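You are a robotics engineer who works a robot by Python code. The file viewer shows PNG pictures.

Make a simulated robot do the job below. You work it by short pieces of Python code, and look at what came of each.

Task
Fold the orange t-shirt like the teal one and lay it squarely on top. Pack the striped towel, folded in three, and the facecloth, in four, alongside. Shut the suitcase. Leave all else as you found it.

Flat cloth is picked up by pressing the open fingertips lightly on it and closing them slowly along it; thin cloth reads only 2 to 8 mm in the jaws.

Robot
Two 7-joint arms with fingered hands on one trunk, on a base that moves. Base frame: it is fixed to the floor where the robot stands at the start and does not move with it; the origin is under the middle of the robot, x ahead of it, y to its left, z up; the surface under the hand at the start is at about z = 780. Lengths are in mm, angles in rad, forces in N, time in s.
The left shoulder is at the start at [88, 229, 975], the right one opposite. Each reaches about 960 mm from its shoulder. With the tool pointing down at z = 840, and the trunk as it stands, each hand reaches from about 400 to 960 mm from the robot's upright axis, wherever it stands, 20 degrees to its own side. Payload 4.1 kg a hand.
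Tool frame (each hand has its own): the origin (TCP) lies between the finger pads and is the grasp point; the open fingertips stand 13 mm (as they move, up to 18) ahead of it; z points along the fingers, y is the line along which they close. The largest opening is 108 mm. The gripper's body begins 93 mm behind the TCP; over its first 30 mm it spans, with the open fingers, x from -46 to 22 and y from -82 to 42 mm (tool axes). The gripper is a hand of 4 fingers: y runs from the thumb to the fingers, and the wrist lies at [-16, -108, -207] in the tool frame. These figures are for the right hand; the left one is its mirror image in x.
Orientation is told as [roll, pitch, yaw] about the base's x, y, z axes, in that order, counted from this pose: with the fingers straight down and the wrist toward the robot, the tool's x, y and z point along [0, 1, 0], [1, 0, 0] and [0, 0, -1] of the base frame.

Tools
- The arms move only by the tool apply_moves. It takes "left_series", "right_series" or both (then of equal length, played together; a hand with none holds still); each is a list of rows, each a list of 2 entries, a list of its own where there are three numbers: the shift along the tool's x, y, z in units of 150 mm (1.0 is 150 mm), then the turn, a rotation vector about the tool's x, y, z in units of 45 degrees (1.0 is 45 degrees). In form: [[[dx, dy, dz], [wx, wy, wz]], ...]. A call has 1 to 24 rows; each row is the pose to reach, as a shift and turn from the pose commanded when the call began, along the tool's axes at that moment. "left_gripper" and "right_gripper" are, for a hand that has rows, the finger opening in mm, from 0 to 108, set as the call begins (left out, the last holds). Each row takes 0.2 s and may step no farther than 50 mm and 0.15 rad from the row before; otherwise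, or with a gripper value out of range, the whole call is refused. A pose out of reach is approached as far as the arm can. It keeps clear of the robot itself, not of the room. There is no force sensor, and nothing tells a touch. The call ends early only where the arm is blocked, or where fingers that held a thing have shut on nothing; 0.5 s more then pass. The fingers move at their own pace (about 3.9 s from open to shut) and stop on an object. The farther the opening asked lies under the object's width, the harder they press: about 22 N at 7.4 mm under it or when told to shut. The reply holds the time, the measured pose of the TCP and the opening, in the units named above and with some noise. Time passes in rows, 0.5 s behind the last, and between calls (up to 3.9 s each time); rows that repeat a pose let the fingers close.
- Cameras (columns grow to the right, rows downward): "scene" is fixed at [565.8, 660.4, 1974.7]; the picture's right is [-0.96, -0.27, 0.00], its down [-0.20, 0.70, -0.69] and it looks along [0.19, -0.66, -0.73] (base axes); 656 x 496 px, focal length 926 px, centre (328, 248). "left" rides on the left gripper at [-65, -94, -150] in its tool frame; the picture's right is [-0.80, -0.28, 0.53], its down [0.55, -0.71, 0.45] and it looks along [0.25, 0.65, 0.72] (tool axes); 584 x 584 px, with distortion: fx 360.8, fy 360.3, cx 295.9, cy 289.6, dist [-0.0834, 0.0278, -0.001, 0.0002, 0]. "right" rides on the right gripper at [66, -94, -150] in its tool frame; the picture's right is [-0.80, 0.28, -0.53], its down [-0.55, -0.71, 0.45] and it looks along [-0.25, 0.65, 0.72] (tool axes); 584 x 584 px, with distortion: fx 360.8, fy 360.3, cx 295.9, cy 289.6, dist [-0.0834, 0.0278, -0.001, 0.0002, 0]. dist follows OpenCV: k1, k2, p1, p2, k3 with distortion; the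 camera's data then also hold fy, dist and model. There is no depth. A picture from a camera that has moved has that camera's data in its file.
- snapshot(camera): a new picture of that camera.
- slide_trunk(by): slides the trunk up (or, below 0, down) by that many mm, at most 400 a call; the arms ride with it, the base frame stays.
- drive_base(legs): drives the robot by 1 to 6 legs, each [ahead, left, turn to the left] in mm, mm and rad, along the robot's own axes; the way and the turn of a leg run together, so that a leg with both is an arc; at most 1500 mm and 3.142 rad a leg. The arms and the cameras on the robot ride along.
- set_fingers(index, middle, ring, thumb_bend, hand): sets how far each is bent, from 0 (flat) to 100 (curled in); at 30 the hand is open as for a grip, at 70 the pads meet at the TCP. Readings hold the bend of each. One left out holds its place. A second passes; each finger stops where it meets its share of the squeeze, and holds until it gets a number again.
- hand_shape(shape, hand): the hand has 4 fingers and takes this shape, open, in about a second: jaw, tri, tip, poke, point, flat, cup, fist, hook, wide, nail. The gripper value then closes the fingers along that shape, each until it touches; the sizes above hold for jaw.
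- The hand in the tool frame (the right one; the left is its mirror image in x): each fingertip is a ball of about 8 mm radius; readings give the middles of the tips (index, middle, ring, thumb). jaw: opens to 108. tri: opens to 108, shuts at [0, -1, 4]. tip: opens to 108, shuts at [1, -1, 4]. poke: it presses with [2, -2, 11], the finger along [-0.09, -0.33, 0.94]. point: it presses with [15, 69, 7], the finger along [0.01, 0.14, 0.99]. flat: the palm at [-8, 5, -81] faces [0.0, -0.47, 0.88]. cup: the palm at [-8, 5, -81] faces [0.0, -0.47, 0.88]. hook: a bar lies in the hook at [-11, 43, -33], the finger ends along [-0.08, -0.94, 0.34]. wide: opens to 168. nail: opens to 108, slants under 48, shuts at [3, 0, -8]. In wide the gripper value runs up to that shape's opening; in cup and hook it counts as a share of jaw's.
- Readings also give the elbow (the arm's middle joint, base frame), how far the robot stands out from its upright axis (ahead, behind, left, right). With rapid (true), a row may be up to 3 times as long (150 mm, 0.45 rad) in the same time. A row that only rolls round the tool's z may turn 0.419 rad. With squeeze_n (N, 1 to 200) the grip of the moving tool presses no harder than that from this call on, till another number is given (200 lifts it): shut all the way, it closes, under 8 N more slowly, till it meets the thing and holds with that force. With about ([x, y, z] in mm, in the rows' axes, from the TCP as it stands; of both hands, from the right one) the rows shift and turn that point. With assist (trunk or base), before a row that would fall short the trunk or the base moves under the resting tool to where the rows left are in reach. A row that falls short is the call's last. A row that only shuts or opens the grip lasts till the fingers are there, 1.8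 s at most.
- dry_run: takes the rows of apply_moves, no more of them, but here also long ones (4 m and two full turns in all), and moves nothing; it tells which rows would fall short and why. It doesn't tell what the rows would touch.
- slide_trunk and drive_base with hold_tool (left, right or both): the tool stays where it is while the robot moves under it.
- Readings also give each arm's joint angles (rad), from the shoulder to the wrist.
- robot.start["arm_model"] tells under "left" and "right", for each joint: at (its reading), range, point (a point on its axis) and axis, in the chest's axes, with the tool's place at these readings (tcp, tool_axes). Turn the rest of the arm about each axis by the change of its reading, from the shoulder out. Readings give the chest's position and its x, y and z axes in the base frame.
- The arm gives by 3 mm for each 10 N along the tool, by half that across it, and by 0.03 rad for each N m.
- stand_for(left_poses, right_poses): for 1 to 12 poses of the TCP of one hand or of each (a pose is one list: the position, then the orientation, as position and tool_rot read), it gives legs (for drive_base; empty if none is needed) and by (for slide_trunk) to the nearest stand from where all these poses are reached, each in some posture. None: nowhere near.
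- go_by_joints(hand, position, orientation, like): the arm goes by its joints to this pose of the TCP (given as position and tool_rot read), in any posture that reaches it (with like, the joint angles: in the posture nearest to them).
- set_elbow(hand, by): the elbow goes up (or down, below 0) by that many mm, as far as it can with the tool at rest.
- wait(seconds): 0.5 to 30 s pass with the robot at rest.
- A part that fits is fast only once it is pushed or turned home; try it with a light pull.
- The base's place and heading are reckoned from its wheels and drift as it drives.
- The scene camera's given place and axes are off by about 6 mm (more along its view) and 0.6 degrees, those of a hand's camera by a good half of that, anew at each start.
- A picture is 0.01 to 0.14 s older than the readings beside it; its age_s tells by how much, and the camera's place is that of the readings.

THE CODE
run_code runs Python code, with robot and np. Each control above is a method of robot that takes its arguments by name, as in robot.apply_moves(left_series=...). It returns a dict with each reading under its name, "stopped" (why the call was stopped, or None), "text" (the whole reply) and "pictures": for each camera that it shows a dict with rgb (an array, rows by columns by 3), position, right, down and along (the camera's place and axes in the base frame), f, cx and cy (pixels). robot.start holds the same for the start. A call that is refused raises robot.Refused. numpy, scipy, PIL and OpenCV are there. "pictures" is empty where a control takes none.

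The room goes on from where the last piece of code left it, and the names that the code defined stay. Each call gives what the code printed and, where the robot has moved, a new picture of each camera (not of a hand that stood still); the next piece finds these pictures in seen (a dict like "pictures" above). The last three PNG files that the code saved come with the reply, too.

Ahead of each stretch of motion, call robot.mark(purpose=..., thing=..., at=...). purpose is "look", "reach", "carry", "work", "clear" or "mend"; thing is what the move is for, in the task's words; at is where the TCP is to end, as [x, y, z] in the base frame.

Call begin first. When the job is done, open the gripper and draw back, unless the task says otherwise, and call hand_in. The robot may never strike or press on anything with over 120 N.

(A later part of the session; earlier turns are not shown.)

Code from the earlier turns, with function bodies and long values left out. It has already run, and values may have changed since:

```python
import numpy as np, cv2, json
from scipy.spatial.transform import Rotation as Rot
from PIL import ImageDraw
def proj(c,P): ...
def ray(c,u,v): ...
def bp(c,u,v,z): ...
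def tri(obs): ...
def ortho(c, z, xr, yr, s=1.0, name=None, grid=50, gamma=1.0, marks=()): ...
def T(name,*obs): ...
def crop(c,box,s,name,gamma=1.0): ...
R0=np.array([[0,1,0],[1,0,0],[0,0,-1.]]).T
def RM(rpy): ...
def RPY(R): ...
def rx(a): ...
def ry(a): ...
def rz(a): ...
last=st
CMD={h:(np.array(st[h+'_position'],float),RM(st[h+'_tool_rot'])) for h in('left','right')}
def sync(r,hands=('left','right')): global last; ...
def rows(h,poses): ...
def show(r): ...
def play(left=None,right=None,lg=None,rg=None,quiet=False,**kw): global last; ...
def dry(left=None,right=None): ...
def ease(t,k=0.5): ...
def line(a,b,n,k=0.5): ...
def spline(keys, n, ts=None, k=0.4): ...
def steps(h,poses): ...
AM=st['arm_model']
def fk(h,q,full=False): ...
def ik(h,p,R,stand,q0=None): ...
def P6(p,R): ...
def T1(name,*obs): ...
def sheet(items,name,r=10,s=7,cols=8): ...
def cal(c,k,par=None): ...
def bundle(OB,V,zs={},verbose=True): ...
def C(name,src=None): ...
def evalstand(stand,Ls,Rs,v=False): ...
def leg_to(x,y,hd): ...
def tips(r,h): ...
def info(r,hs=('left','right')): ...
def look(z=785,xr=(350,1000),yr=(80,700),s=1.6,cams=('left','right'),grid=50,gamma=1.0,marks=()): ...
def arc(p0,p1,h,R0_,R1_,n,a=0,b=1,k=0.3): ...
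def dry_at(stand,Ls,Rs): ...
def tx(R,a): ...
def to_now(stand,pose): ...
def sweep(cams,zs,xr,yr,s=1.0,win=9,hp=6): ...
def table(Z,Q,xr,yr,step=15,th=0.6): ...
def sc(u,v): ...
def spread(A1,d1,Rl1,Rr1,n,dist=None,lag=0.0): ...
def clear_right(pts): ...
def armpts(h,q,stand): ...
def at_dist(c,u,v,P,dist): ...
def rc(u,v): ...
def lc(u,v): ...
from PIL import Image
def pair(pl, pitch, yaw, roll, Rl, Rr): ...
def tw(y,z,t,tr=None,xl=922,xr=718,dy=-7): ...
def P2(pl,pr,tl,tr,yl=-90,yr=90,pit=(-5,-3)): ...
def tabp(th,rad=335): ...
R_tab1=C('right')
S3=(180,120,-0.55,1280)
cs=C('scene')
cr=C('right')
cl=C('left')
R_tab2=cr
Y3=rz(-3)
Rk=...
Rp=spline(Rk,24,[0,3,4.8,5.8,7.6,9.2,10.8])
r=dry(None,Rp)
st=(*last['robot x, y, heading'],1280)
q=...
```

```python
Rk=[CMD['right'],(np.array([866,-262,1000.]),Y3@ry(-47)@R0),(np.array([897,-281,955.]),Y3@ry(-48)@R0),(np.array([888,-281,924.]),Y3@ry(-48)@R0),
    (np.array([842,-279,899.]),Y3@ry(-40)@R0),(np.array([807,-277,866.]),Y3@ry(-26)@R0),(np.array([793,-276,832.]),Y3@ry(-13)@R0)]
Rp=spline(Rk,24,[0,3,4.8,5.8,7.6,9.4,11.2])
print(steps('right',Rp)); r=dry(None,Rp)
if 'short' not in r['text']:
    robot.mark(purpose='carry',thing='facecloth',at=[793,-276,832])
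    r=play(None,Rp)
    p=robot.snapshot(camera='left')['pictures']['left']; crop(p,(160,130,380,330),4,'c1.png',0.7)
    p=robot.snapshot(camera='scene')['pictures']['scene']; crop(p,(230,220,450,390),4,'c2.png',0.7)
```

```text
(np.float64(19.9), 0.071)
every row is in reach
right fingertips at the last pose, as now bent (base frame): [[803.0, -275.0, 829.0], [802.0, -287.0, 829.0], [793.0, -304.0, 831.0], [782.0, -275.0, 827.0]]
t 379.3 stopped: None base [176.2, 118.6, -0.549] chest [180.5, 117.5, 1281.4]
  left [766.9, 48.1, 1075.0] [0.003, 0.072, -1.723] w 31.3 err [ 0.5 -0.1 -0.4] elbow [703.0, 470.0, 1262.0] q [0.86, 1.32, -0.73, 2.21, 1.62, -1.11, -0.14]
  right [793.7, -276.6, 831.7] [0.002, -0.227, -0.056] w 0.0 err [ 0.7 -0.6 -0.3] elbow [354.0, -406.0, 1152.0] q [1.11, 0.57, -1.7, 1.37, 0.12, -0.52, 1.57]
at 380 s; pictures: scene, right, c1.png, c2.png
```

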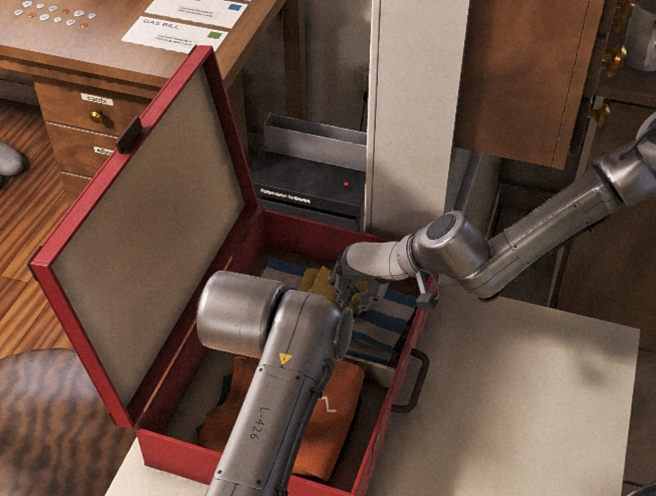

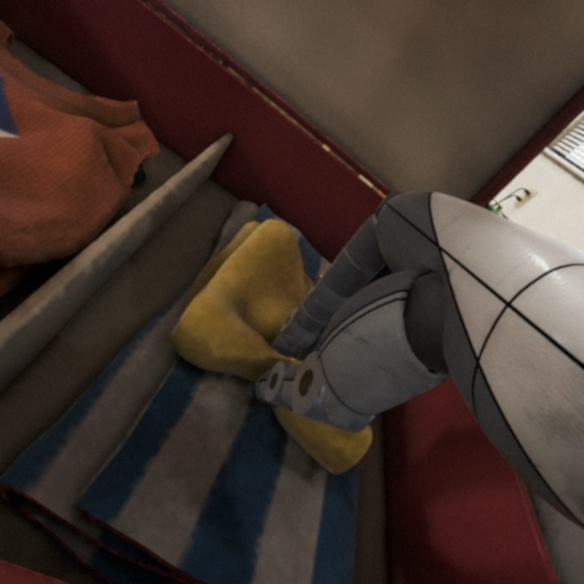

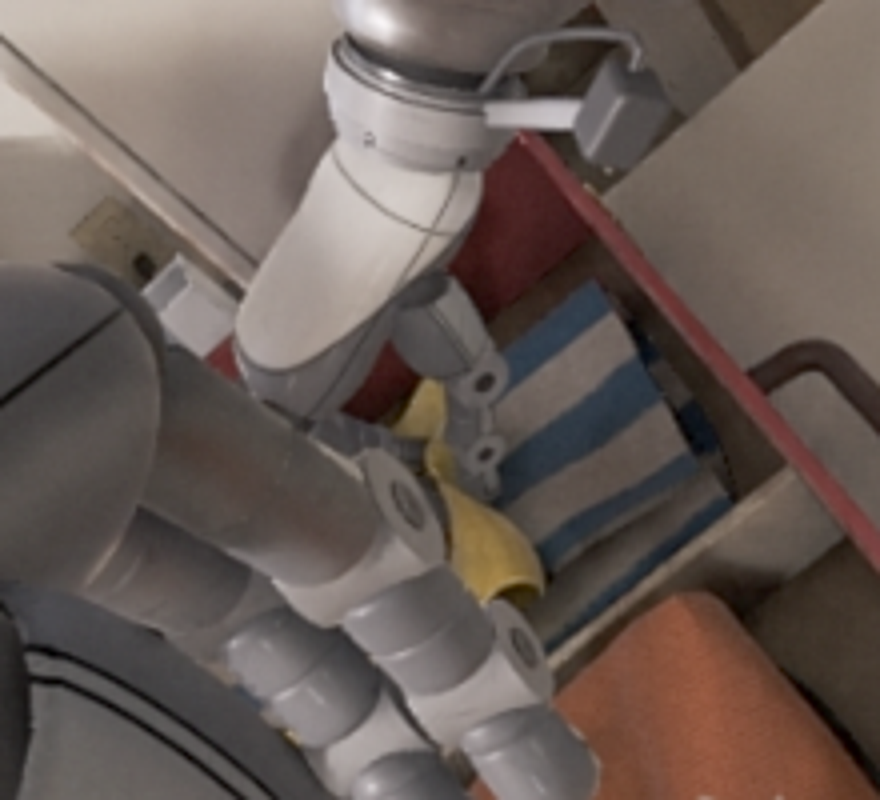

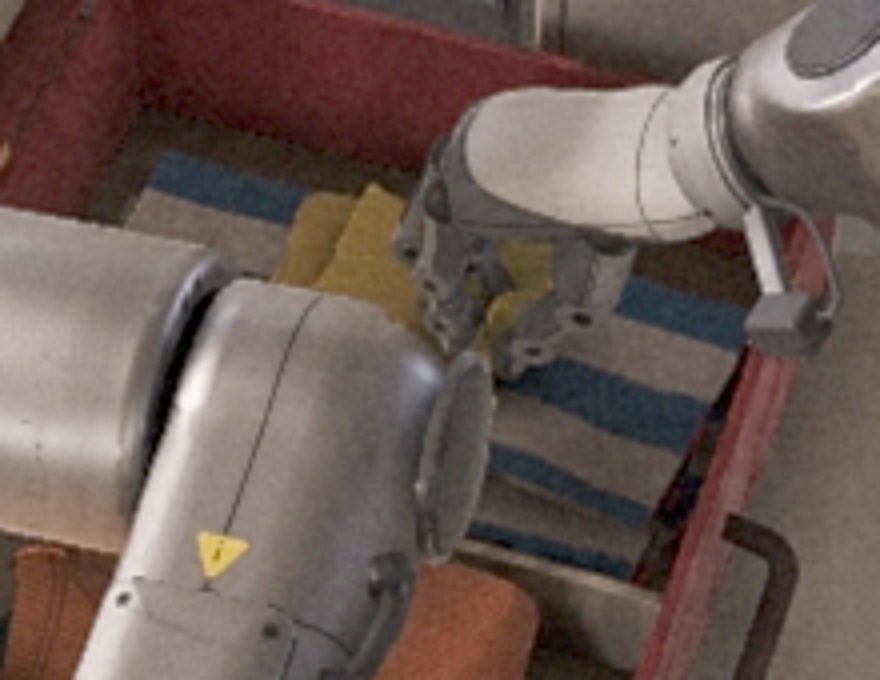

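```python
def avg(cam,n=6):
    ps=[robot.snapshot(camera=cam)['pictures'][cam] for i in range(n)]
    p=dict(ps[-1]); p['rgb']=np.mean([q['rgb'].astype(float) for q in ps],0).astype(np.uint8); return p
ps_=avg('scene',8); crop(ps_,(280,245,380,325),9,'c1.png',0.6)
pr_=avg('right',3); crop(pr_,(150,180,400,490),3.2,'c2.png',0.6)
ortho(cal(ps_,'S'),812,(700,1000),(-400,-180),3,'o1.png',gamma=0.6)
```

```text
at 380 s; pictures: c1.png, c2.png, o1.png
```

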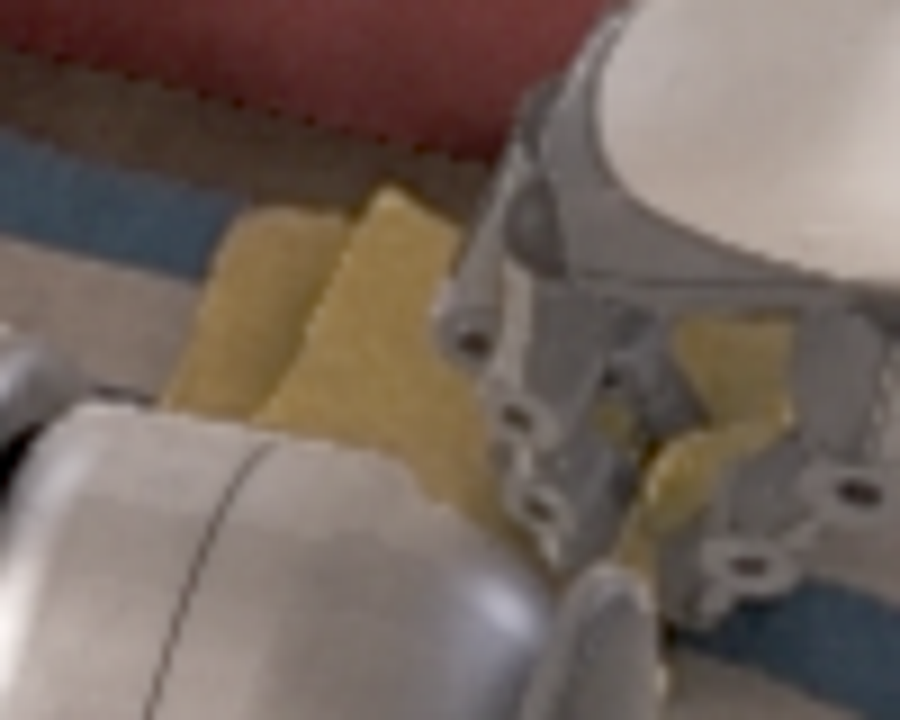

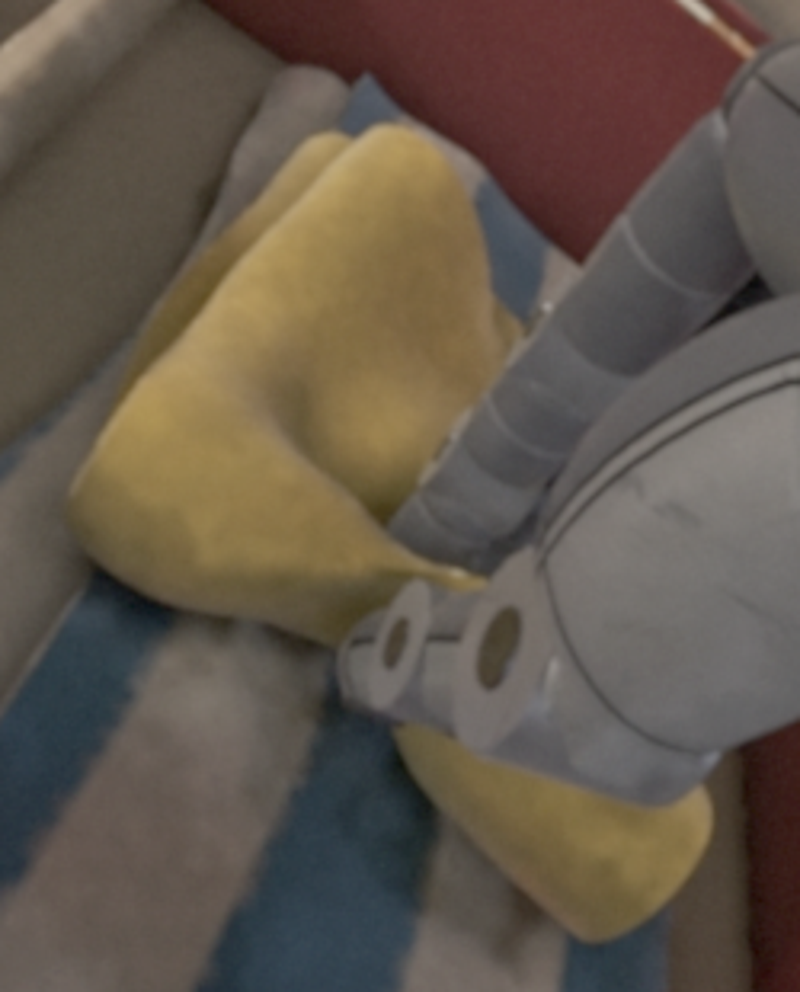

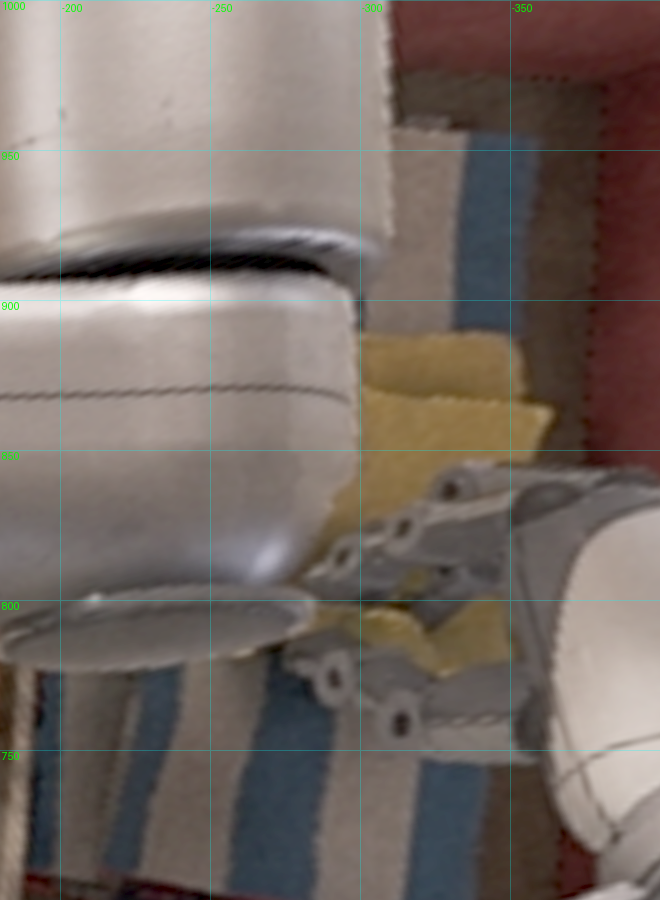

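```python
robot.mark(purpose='carry',thing='facecloth',at=[767,-274,830])
r=play(None,line(CMD['right'],(np.array([767,-274,830.]),Y3@ry(-12)@R0),4))
ps_=avg('scene',8); crop(ps_,(280,245,400,335),8,'c1.png',0.6)
ortho(cal(ps_,'S'),812,(700,1000),(-400,-180),3,'o1.png',gamma=0.6)
p=robot.snapshot(camera='left')['pictures']['left']; crop(p,(160,130,380,330),4,'c2.png',0.7)
```

```text
t 380.9 stopped: None base [176.2, 118.6, -0.549] chest [180.4, 117.3, 1281.4]
  left [766.9, 48.1, 1075.1] [0.002, 0.072, -1.723] w 31.3 err [ 0.5 -0.1 -0.3] elbow [703.0, 470.0, 1262.0] q [0.86, 1.32, -0.73, 2.21, 1.62, -1.11, -0.14]
  right [767.9, -274.3, 829.8] [0.002, -0.211, -0.056] w 0.0 err [ 0.9 -0.3 -0.2] elbow [338.0, -418.0, 1152.0] q [1.09, 0.62, -1.69, 1.47, 0.1, -0.57, 1.57]
at 381 s; pictures: scene, right, c1.png, o1.png, c2.png
```

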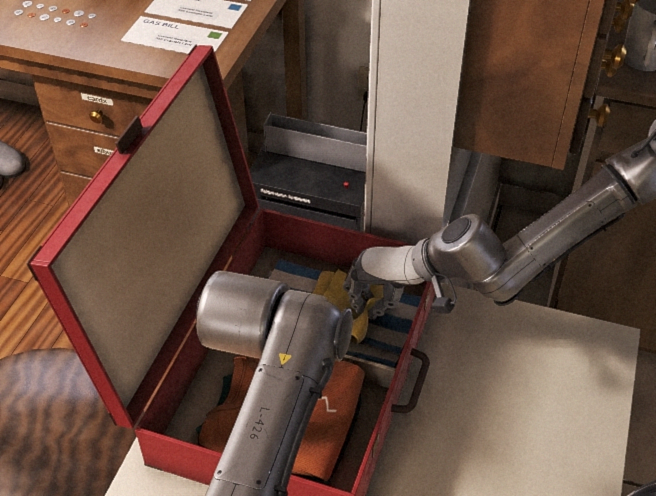

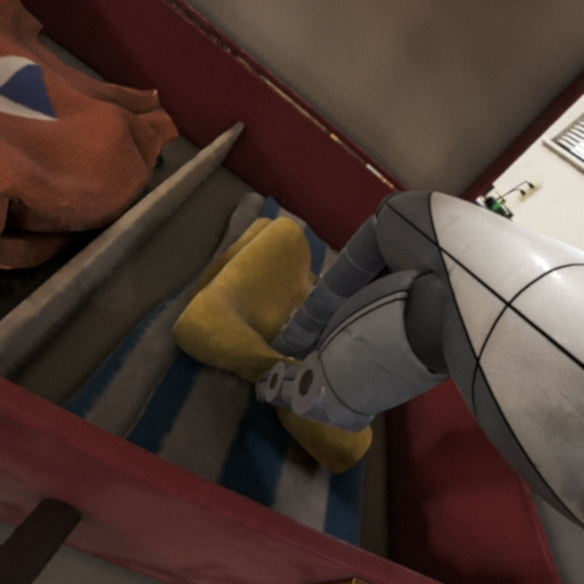

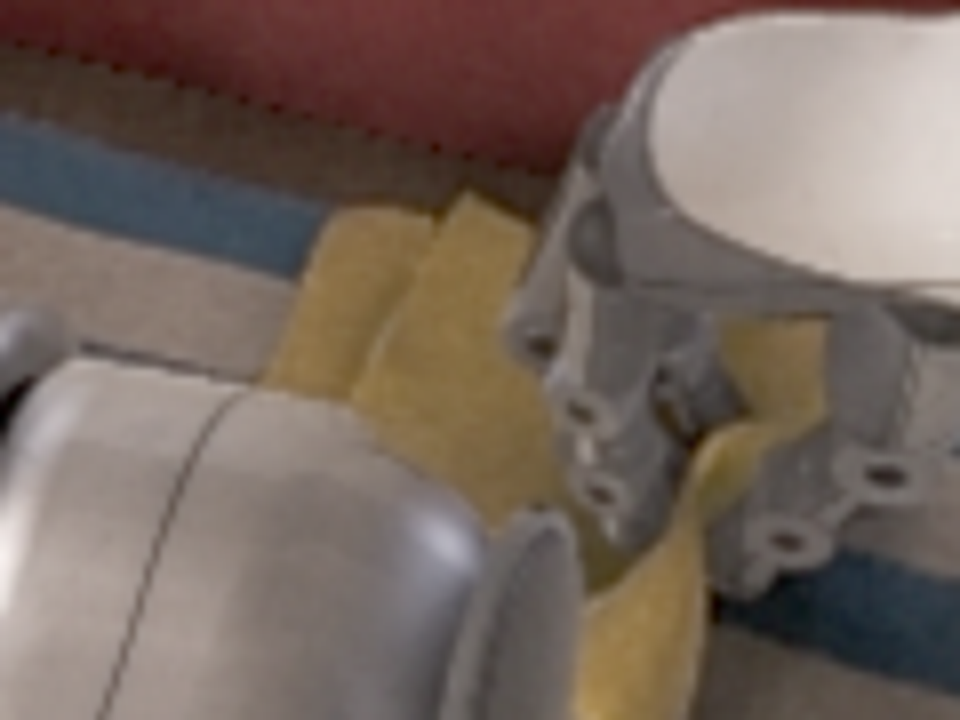

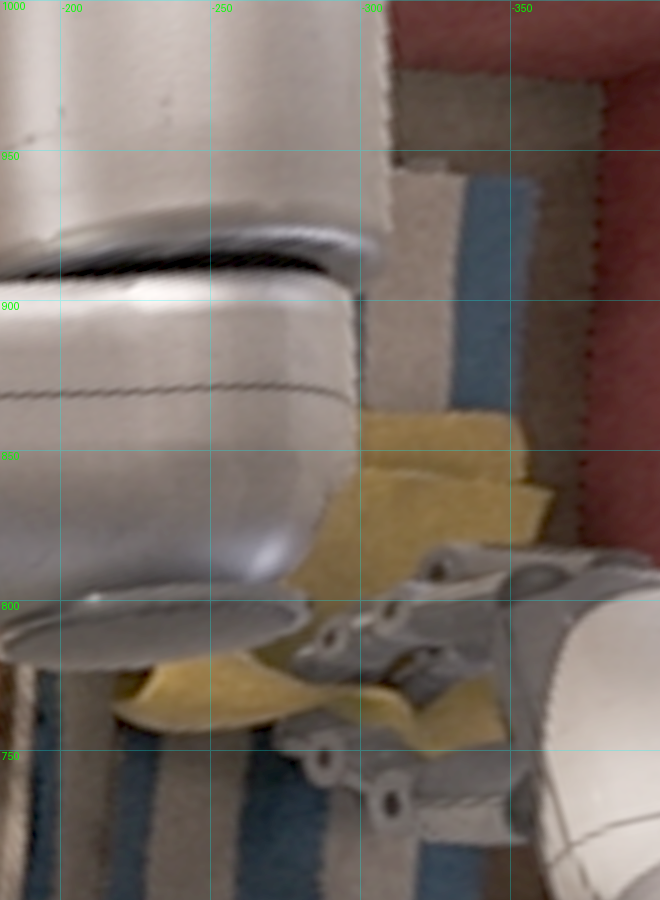

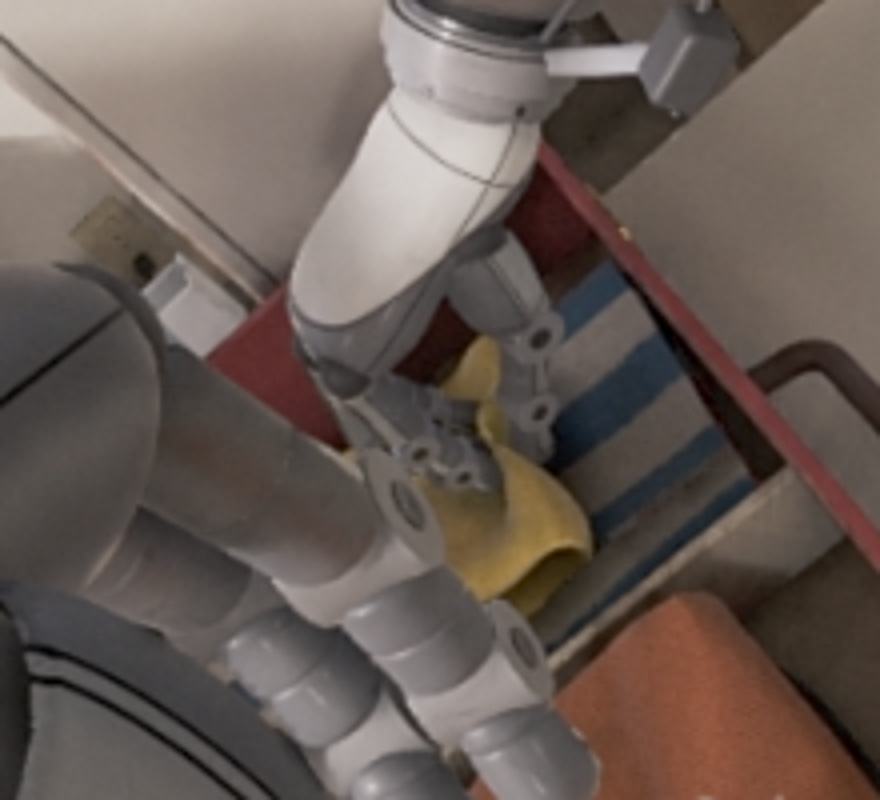

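```python
robot.mark(purpose='clear',thing='facecloth',at=[735,-285,965])
b=CMD['right']
Rk=[b,(b[0]+[-3,0,8],Y3@ry(-11)@R0),(b[0]+[-10,0,50],Y3@ry(-9)@R0),(np.array([735,-285,965.]),Y3@ry(0)@R0)]
Rp=[b]*3+spline(Rk,11,[0,1,2.8,5.6])
print(steps('right',Rp)); r=dry(None,Rp)
if 'short' not in r['text']:
    r=play(None,Rp,rg=32)
    ps_=avg('scene',8); crop(ps_,(260,240,440,380),5,'c1.png',0.6)
    pr_=avg('right',3); ortho(cal(pr_,'R'),815,(660,1000),(-400,-160),2.8,'o1.png',gamma=0.6)
    p=avg('left',3); crop(p,(180,150,380,330),4.5,'c2.png',0.7)
```

```text
(np.float64(17.8), 0.034)
every row is in reach
right fingertips at the last pose, as now bent (base frame): [[742.0, -284.0, 961.0], [741.0, -296.0, 961.0], [734.0, -313.0, 964.0], [721.0, -285.0, 961.0]]
t 385.1 stopped: None base [176.2, 118.6, -0.549] chest [180.4, 117.1, 1283.0]
  left [766.9, 47.9, 1075.1] [0.002, 0.072, -1.723] w 31.3 err [ 0.5 -0.3 -0.3] elbow [703.0, 470.0, 1262.0] q [0.85, 1.32, -0.73, 2.21, 1.62, -1.11, -0.14]
  right [735.8, -285.8, 964.8] [0.0, -0.002, -0.056] w 29.9 err [ 0.8 -0.8 -0.2] elbow [352.0, -442.0, 1325.0] q [1.53, 0.79, -1.88, 1.8, 0.72, -0.65, 1.4]
at 385 s; pictures: scene, right, c1.png, o1.png, c2.png
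```

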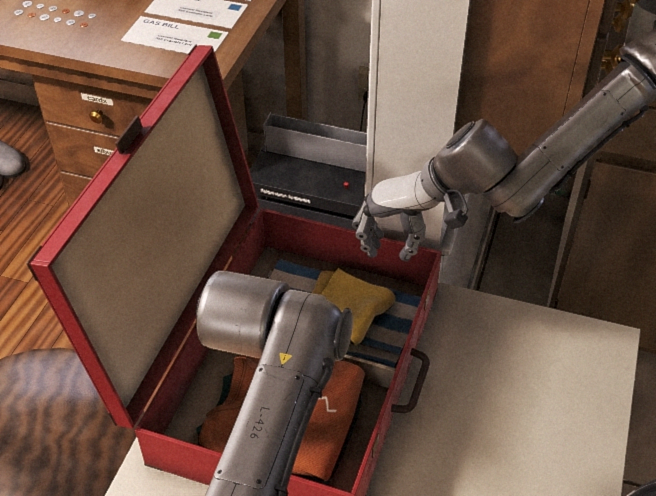

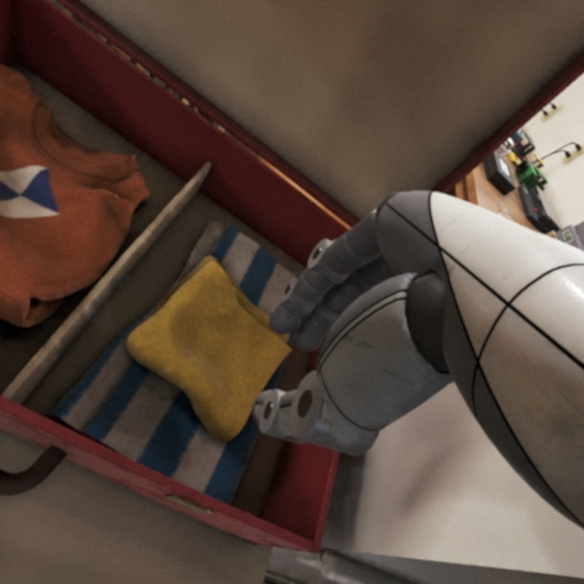

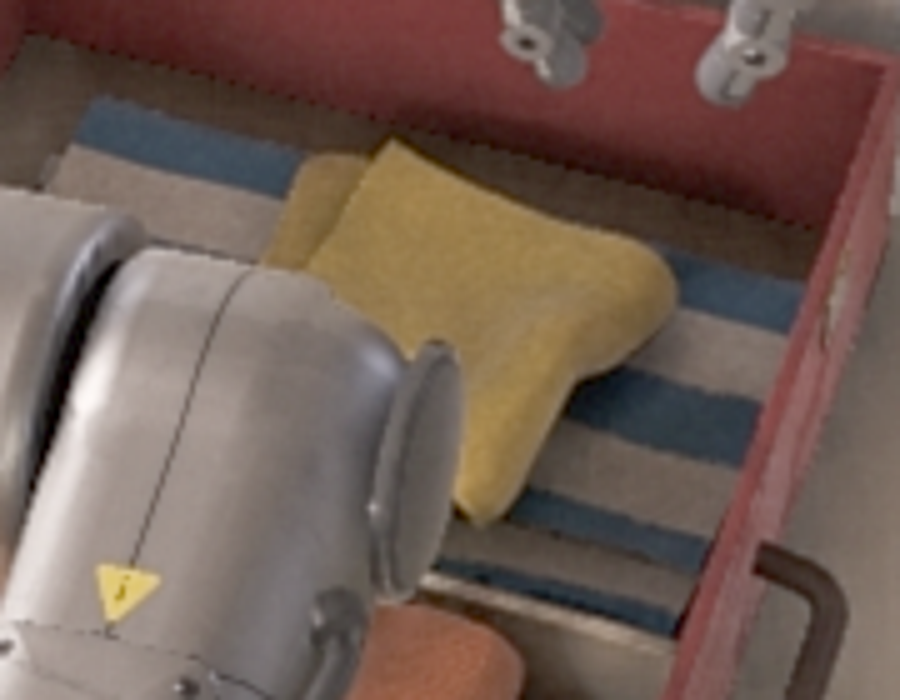

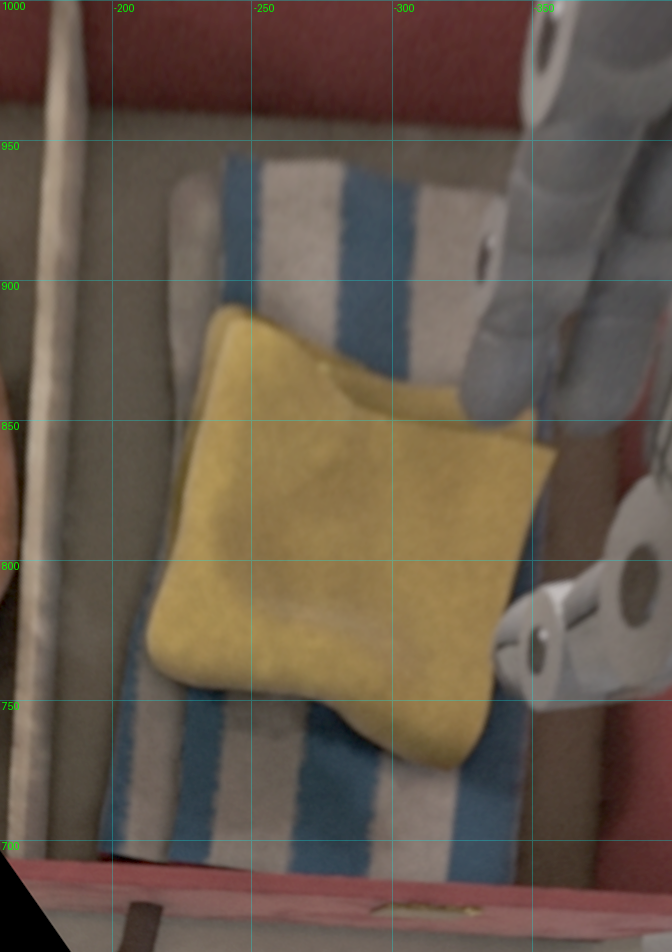

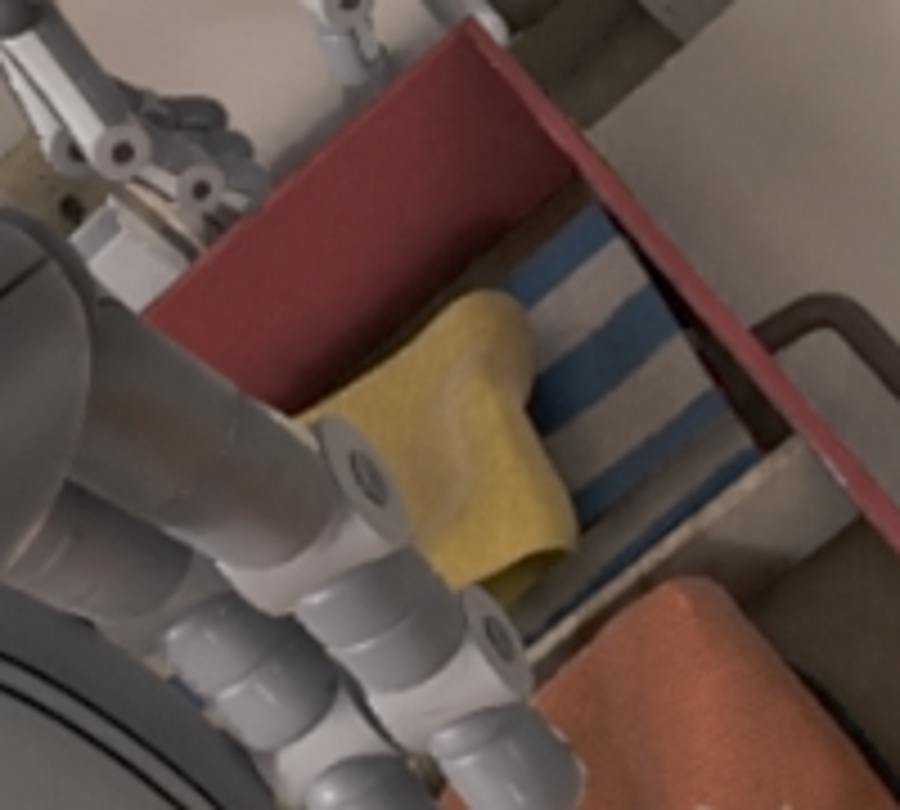

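```python
st=(*last['robot x, y, heading'],last['chest position'][2]); cs=cal(ps_,'S')
im=Image.fromarray(ps_['rgb']).resize((656*2,496*2),Image.BICUBIC); D=ImageDraw.Draw(im)
for h in('left','right'):
    q=np.array(last[h+'_joint angles']); pts=armpts(h,q,st); out=fk(h,q,True)
    print(h,[p.round().tolist() for p in pts],len(out))
    uv=proj(cs,np.array(pts))*2
    D.line([tuple(u) for u in uv],fill=(0,255,0),width=1)
    for i,u in enumerate(uv): D.ellipse([u[0]-3,u[1]-3,u[0]+3,u[1]+3],outline=(255,0,255)); D.text((u[0]+4,u[1]),str(i),fill=(255,255,0))
im.save('c1.png')
print(AM['left'])
```

```text
left [[320.0, 226.0, 1283.0], [371.0, 278.0, 1290.0], [464.0, 344.0, 1281.0], [701.0, 472.0, 1263.0], [730.0, 366.0, 1273.0], [789.0, 141.0, 1293.0], [785.0, 111.0, 1247.0]] 3
right [[147.0, -57.0, 1284.0], [130.0, -126.0, 1304.0], [189.0, -223.0, 1316.0], [350.0, -440.0, 1327.0], [435.0, -404.0, 1266.0], [620.0, -293.0, 1177.0], [654.0, -295.0, 1134.0]] 3
{'at': [2.17643, 1.03254, -1.22278, 1.49051, 1.67255, -1.70676, 0.96098], 'range': [[-1.15192, 2.96706], [-0.40143, 2.56563], [-2.56563, 2.56563], [0.03491, 2.51327], [-2.86234, 2.86234], [-2.00713, 2.00713], [-3.00197, 3.00197]], 'point': [[66.4, 166.3, 0.4], [84.2, 229.8, 33.1], [154.1, 288.9, 102.4], [327.4, 399.7, 277.1], [384.8, 332.2, 342.8], [510.1, 187.3, 476.7], [543.4, 187.3, 433.0]], 'axis': [[0.0011, -0.9555, -0.2949], [-0.5723, -0.2424, 0.7834], [-0.609, -0.5142, -0.604], [0.7253, -0.0527, -0.6864], [-0.3689, 0.8121, -0.4521], [-0.6519, -0.5728, -0.497], [-0.6064, 0.0003, 0.7951]], 'slides': [False, False, False, False, False, False, False], 'tcp': [619.5, 171.0, 270.4], 'tool_axes': [[0.0, 1.0, -0.0003], [1.0, 0.0, 0.0058], [0.0058, -0.0003, -1.0]]}
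at 385 s; pictures: c1.png
```

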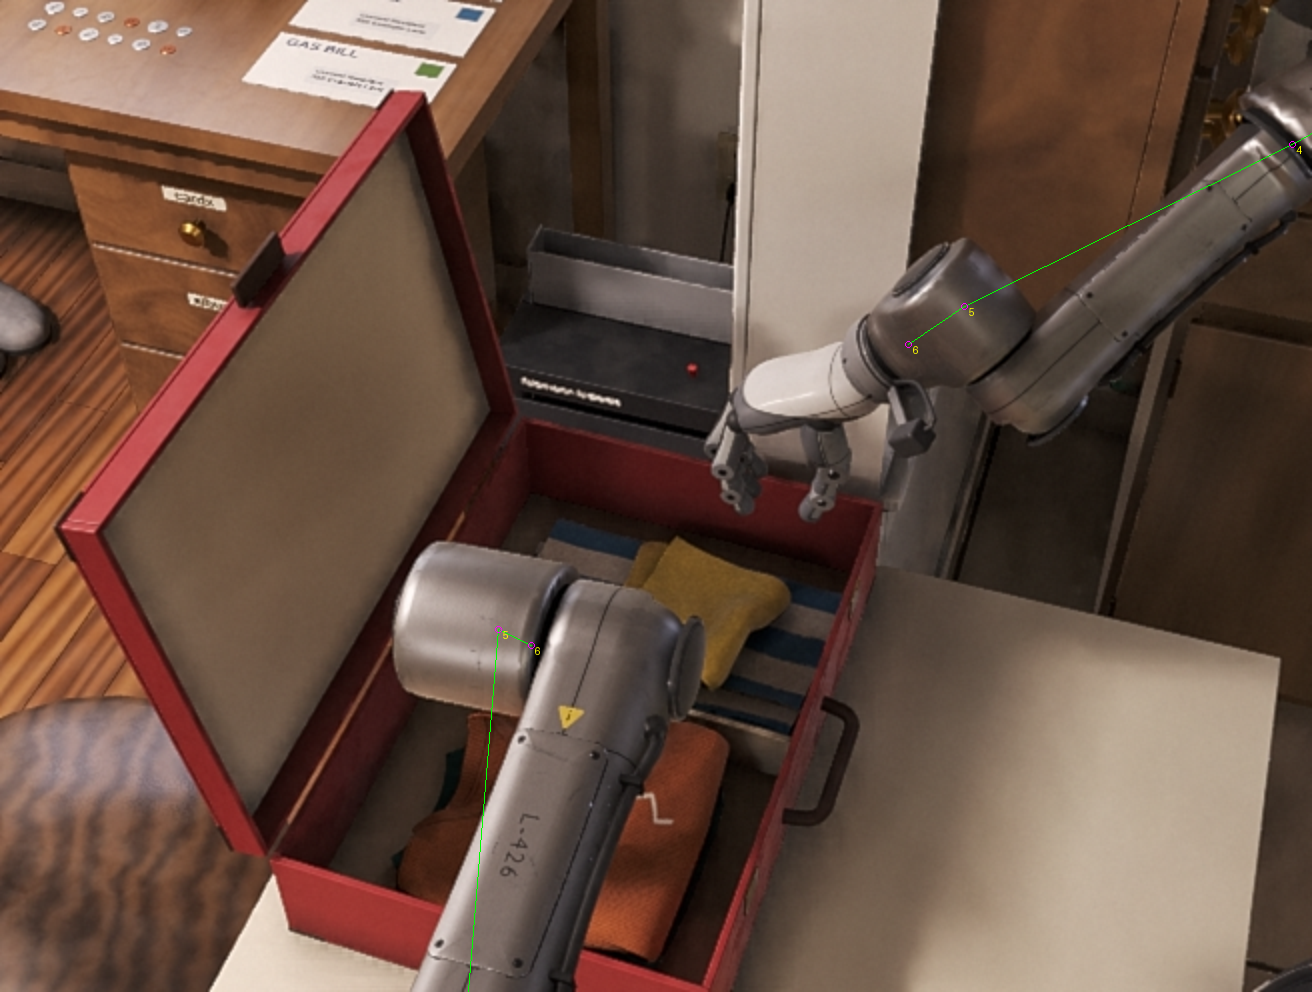

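```python
T1('tab right top (hand cams only)',(R_tab1,481.6,22.7),(R_tab2,324,180))
H=np.array([998.,-174,878]); YS=rz(-3.4)
def lidpose(th,rel,psi,loc,tool):
    Q=YS@ry(th-90); R=Q@rx(-psi)@ry(rel)@R0
    return (H+Q@np.array(loc,float)-R@np.array(tool,float),R)
def ph1(th):
    s=(101-th)/41; return lidpose(th,-16+21*s,15+5*s,(12.3,0,329.5),(0,0,3.5))
def ph2(th,w=1):
    s=(60-th)/60; return lidpose(th,5+30*s,20+15*s,(2,0,328.5),(1.8*w,-11-14.5*w,3))
Ls=[ph1(t) for t in(101,90,75,60)]+[ph2(t) for t in(45,30,15,0)]
def q6axis(h,q,st):
    m=AM[h];R=np.eye(3)
    for i in range(5): ax=np.array(m['axis'][i]); R=R@Rot.from_rotvec(ax/np.linalg.norm(ax)*(q[i]-m['at'][i])).as_matrix()
    return rz(np.degrees(st[2]))@R@np.array(m['axis'][5])
print('now',q6axis('left',last['left_joint angles'],st).round(2))
for st_ in[st,(176,119,-0.75,1283)]:
    q=np.array(last['left_joint angles']); print(st_)
    for p_,R in Ls:
        e,q,pts=ik('left',p_,R,st_,q); print(' ',p_.round(),round(e,1),q.round(2),pts[3].round(),pts[5].round(),q6axis('left',q,st_).round(2))
Lk=[CMD['left'],(np.array([880,-40,1205.]),rz(-55)@rx(-3)@ry(-5)@R0),(np.array([1020,-140,1268.]),rz(-16)@rx(-12)@ry(-8)@R0),lidpose(101,-16,15,(12.3,8,375),(0,0,3.5))]
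print(Lk[-1][0])
r=dry(Lk[1:]+Ls,None)
```

```text
tab right top (hand cams only) [1057. -207. 1204.] [0.9 0.9]
now [-1.    0.03  0.07]
(176.2, 118.6, -0.549, 1283.0)
  [1073. -178. 1202.] 0.0 [ 1.47  0.57 -1.05  0.89  0.85 -1.23  1.28] [ 736.  144. 1306.] [ 949. -111. 1389.] [-0.72 -0.43 -0.54]
  [1010. -174. 1211.] 0.0 [ 1.34  0.69 -0.96  1.35  0.66 -1.39  1.49] [ 750.  202. 1272.] [ 870.  -98. 1383.] [-0.69 -0.25 -0.68]
  [ 924. -168. 1203.] 0.0 [ 1.21  0.74 -0.95  1.75  0.45 -1.54  1.66] [ 750.  238. 1233.] [ 767.  -81. 1352.] [-0.58 -0.08 -0.81]
  [ 843. -164. 1172.] 0.0 [ 1.1   0.73 -1.04  2.02  0.21 -1.65  1.77] [ 743.  251. 1195.] [ 672.  -64. 1298.] [-0.44  0.03 -0.9 ]
  [ 787. -164. 1129.] 0.0 [ 1.01  0.7  -1.19  2.12 -0.08 -1.66  1.83] [ 730.  259. 1155.] [ 609.  -48. 1227.] [-0.28  0.09 -0.95]
  [ 731. -162. 1063.] 0.0 [ 0.91  0.66 -1.4   2.11 -0.41 -1.64  1.89] [ 710.  264. 1111.] [ 552.  -30. 1136.] [-0.11  0.15 -0.98]
  [ 694. -162.  986.] 0.0 [ 0.84  0.61 -1.59  1.97 -0.69 -1.59  1.96] [ 690.  267. 1077.] [ 518.  -16. 1035.] [ 0.1   0.24 -0.97]
  [ 678. -163.  903.] 0.0 [ 0.79  0.54 -1.74  1.72 -0.89 -1.53  2.06] [ 670.  259. 1050.] [507.  -7. 933.] [ 0.32  0.35 -0.88]
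(176, 119, -0.75, 1283)
  [1073. -178. 1202.] 0.0 [ 1.26  0.89 -0.86  1.21  0.76 -1.38  1.35] [ 778.  164. 1278.] [ 949. -111. 1389.] [-0.73 -0.37 -0.57]
  [1010. -174. 1211.] 0.0 [ 1.15  0.96 -0.81  1.57  0.65 -1.48  1.52] [ 781.  207. 1256.] [ 870.  -98. 1383.] [-0.69 -0.21 -0.69]
  [ 924. -168. 1203.] 0.0 [ 1.02  0.99 -0.8   1.94  0.46 -1.62  1.68] [ 778.  235. 1225.] [ 767.  -81. 1352.] [-0.58 -0.06 -0.81]
  [ 843. -164. 1172.] 0.0 [ 0.93  0.96 -0.9   2.18  0.21 -1.74  1.79] [ 769.  242. 1189.] [ 672.  -64. 1298.] [-0.44  0.05 -0.9 ]
  [ 787. -164. 1129.] 0.0 [ 0.84  0.91 -1.07  2.27 -0.11 -1.74  1.84] [ 756.  246. 1149.] [ 609.  -48. 1227.] [-0.28  0.1  -0.95]
  [ 731. -162. 1063.] 0.0 [ 0.74  0.84 -1.29  2.25 -0.47 -1.73  1.88] [ 734.  249. 1104.] [ 552.  -30. 1136.] [-0.11  0.14 -0.98]
  [ 694. -162.  986.] 0.0 [ 0.67  0.78 -1.48  2.08 -0.76 -1.66  1.94] [ 713.  252. 1069.] [ 518.  -16. 1035.] [ 0.08  0.22 -0.97]
  [ 678. -163.  903.] 0.0 [ 0.63  0.71 -1.63  1.82 -0.96 -1.61  2.03] [ 694.  245. 1044.] [507.  -7. 933.] [ 0.3   0.33 -0.9 ]
[1081.67993857 -170.08508786 1247.13739115]
every row is in reach
left fingertips at the last pose, as now bent (base frame): [[686.0, -181.0, 918.0], [697.0, -166.0, 918.0], [707.0, -150.0, 920.0], [670.0, -156.0, 880.0]]
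at 385 s; pictures: scene
```

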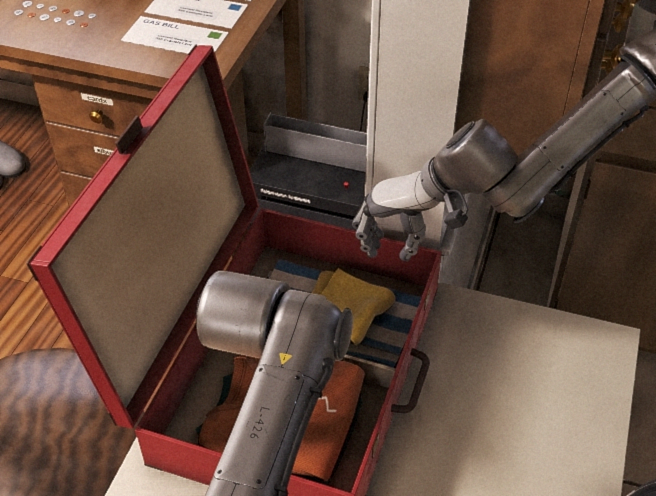

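```python
Rk=[CMD['right'],(np.array([655,-310,962.]),rz(2)@ry(-10)@R0),(np.array([560,-345,925.]),rz(8)@ry(-20)@R0),(np.array([500,-365,890.]),rz(12)@ry(-26)@R0)]
Lk=[CMD['left'],(np.array([865,-30,1200.]),rz(-58)@rx(-3)@ry(-5)@R0),(np.array([1005,-135,1262.]),rz(-18)@rx(-12)@ry(-8)@R0),lidpose(101,-16,15,(5,5,375),(0,0,3.5))]
Lp=spline(Lk,19,[0,5,10.5,13.5]);Rp=spline(Rk,19)
print(steps('left',Lp),steps('right',Rp)); r=dry(Lp,Rp)
q=last['right_joint angles']
for p_,R in Rp[::3]:
    e,q,pts=ik('right',p_,R,st,q); print(p_.round(),pts[3].round(),pts[5].round(),clear_right(pts))
if 'short' not in r['text']:
    robot.mark(purpose='reach',thing='suitcase lid',at=[1073,-178,1202])
    r=play(Lp,Rp,lg=32)
```

```text
(np.float64(31.6), 0.12) (np.float64(17.4), 0.035)
every row is in reach
left fingertips at the last pose, as now bent (base frame): [[1097.0, -183.0, 1249.0], [1097.0, -164.0, 1244.0], [1097.0, -146.0, 1242.0], [1050.0, -173.0, 1243.0]]
right fingertips at the last pose, as now bent (base frame): [[521.0, -353.0, 897.0], [524.0, -370.0, 897.0], [527.0, -387.0, 900.0], [481.0, -371.0, 877.0]]
[ 726. -288.  965.] [ 343. -445. 1320.] [ 613. -299. 1170.] 71
[ 692. -298.  964.] [ 298. -472. 1301.] [ 565. -314. 1160.] 77
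[ 649. -312.  961.] [ 237. -494. 1276.] [ 506. -334. 1145.] 89
[ 604. -329.  947.] [ 170. -505. 1245.] [ 447. -359. 1118.] 97
[ 561. -345.  926.] [ 102. -501. 1207.] [ 393. -384. 1084.] 124
[ 526. -357.  906.] [  45. -483. 1169.] [ 350. -405. 1053.] 159
[ 500. -365.  890.] [   4. -460. 1136.] [ 319. -420. 1029.] 188
t 390.2 stopped: None base [176.2, 118.6, -0.549] chest [179.2, 115.2, 1280.4]
  left [1073.9, -173.6, 1248.3] [-0.255, -0.079, 0.007] w 32.2 err [-0.4 -0.9 -0.2] elbow [737.0, 144.0, 1325.0] q [1.52, 0.59, -0.96, 0.9, 0.84, -1.31, 1.22]
  right [500.2, -365.4, 890.0] [0.002, -0.456, 0.206] w 29.9 err [ 0.2 -0.4  0. ] elbow [2.0, -462.0, 1137.0] q [0.25, 1.22, -0.94, 1.92, -0.58, -0.02, 1.54]
at 390 s; pictures: scene, right, left
```

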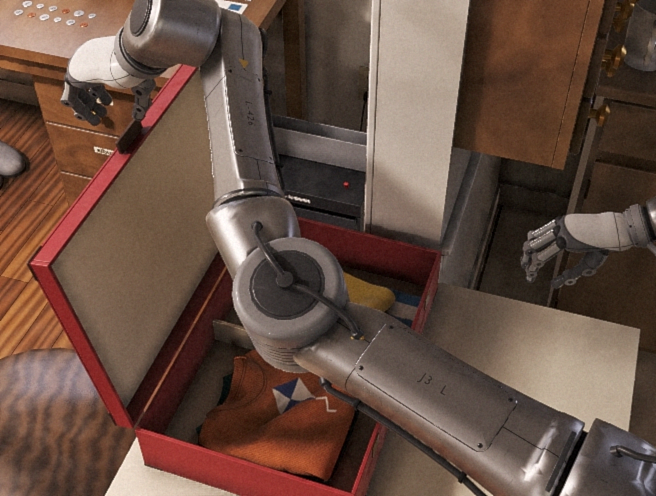

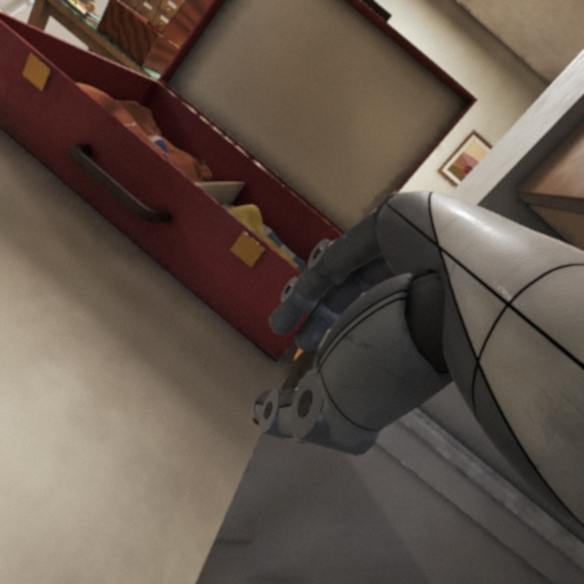

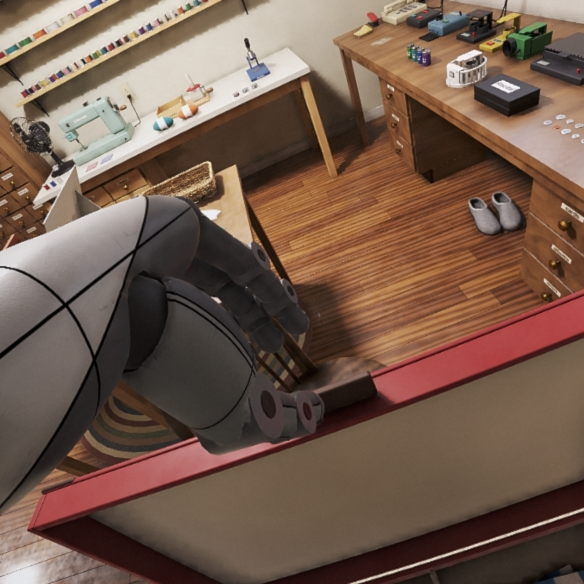

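```python
cs=cal(avg('scene',4),'S');cr=C('right');cl=C('left')
crop(seen['left'],(290,330,420,440),7,'c1.png',0.6)
crop(cs,(50,60,170,170),8,'c2.png',0.6)
crop(seen['right'],(340,0,500,130),6,'c3.png',0.6)
print(proj(cs,np.array(tips(last,'left'))).round(1), np.array(tips(last,'left')).round())
print(proj(cl,[[1072,-209,1208],[1074,-150,1208]]).round(1))
```

```text
[[106.7  99.6]
 [102.  111.2]
 [ 95.8 121.6]
 [138.6 114.3]] [[1098. -184. 1248.]
 [1097. -165. 1244.]
 [1098. -147. 1241.]
 [1050. -173. 1243.]]
[[372.1 373.6]
 [280.3 410. ]]
at 390 s; pictures: c1.png, c2.png, c3.png
```

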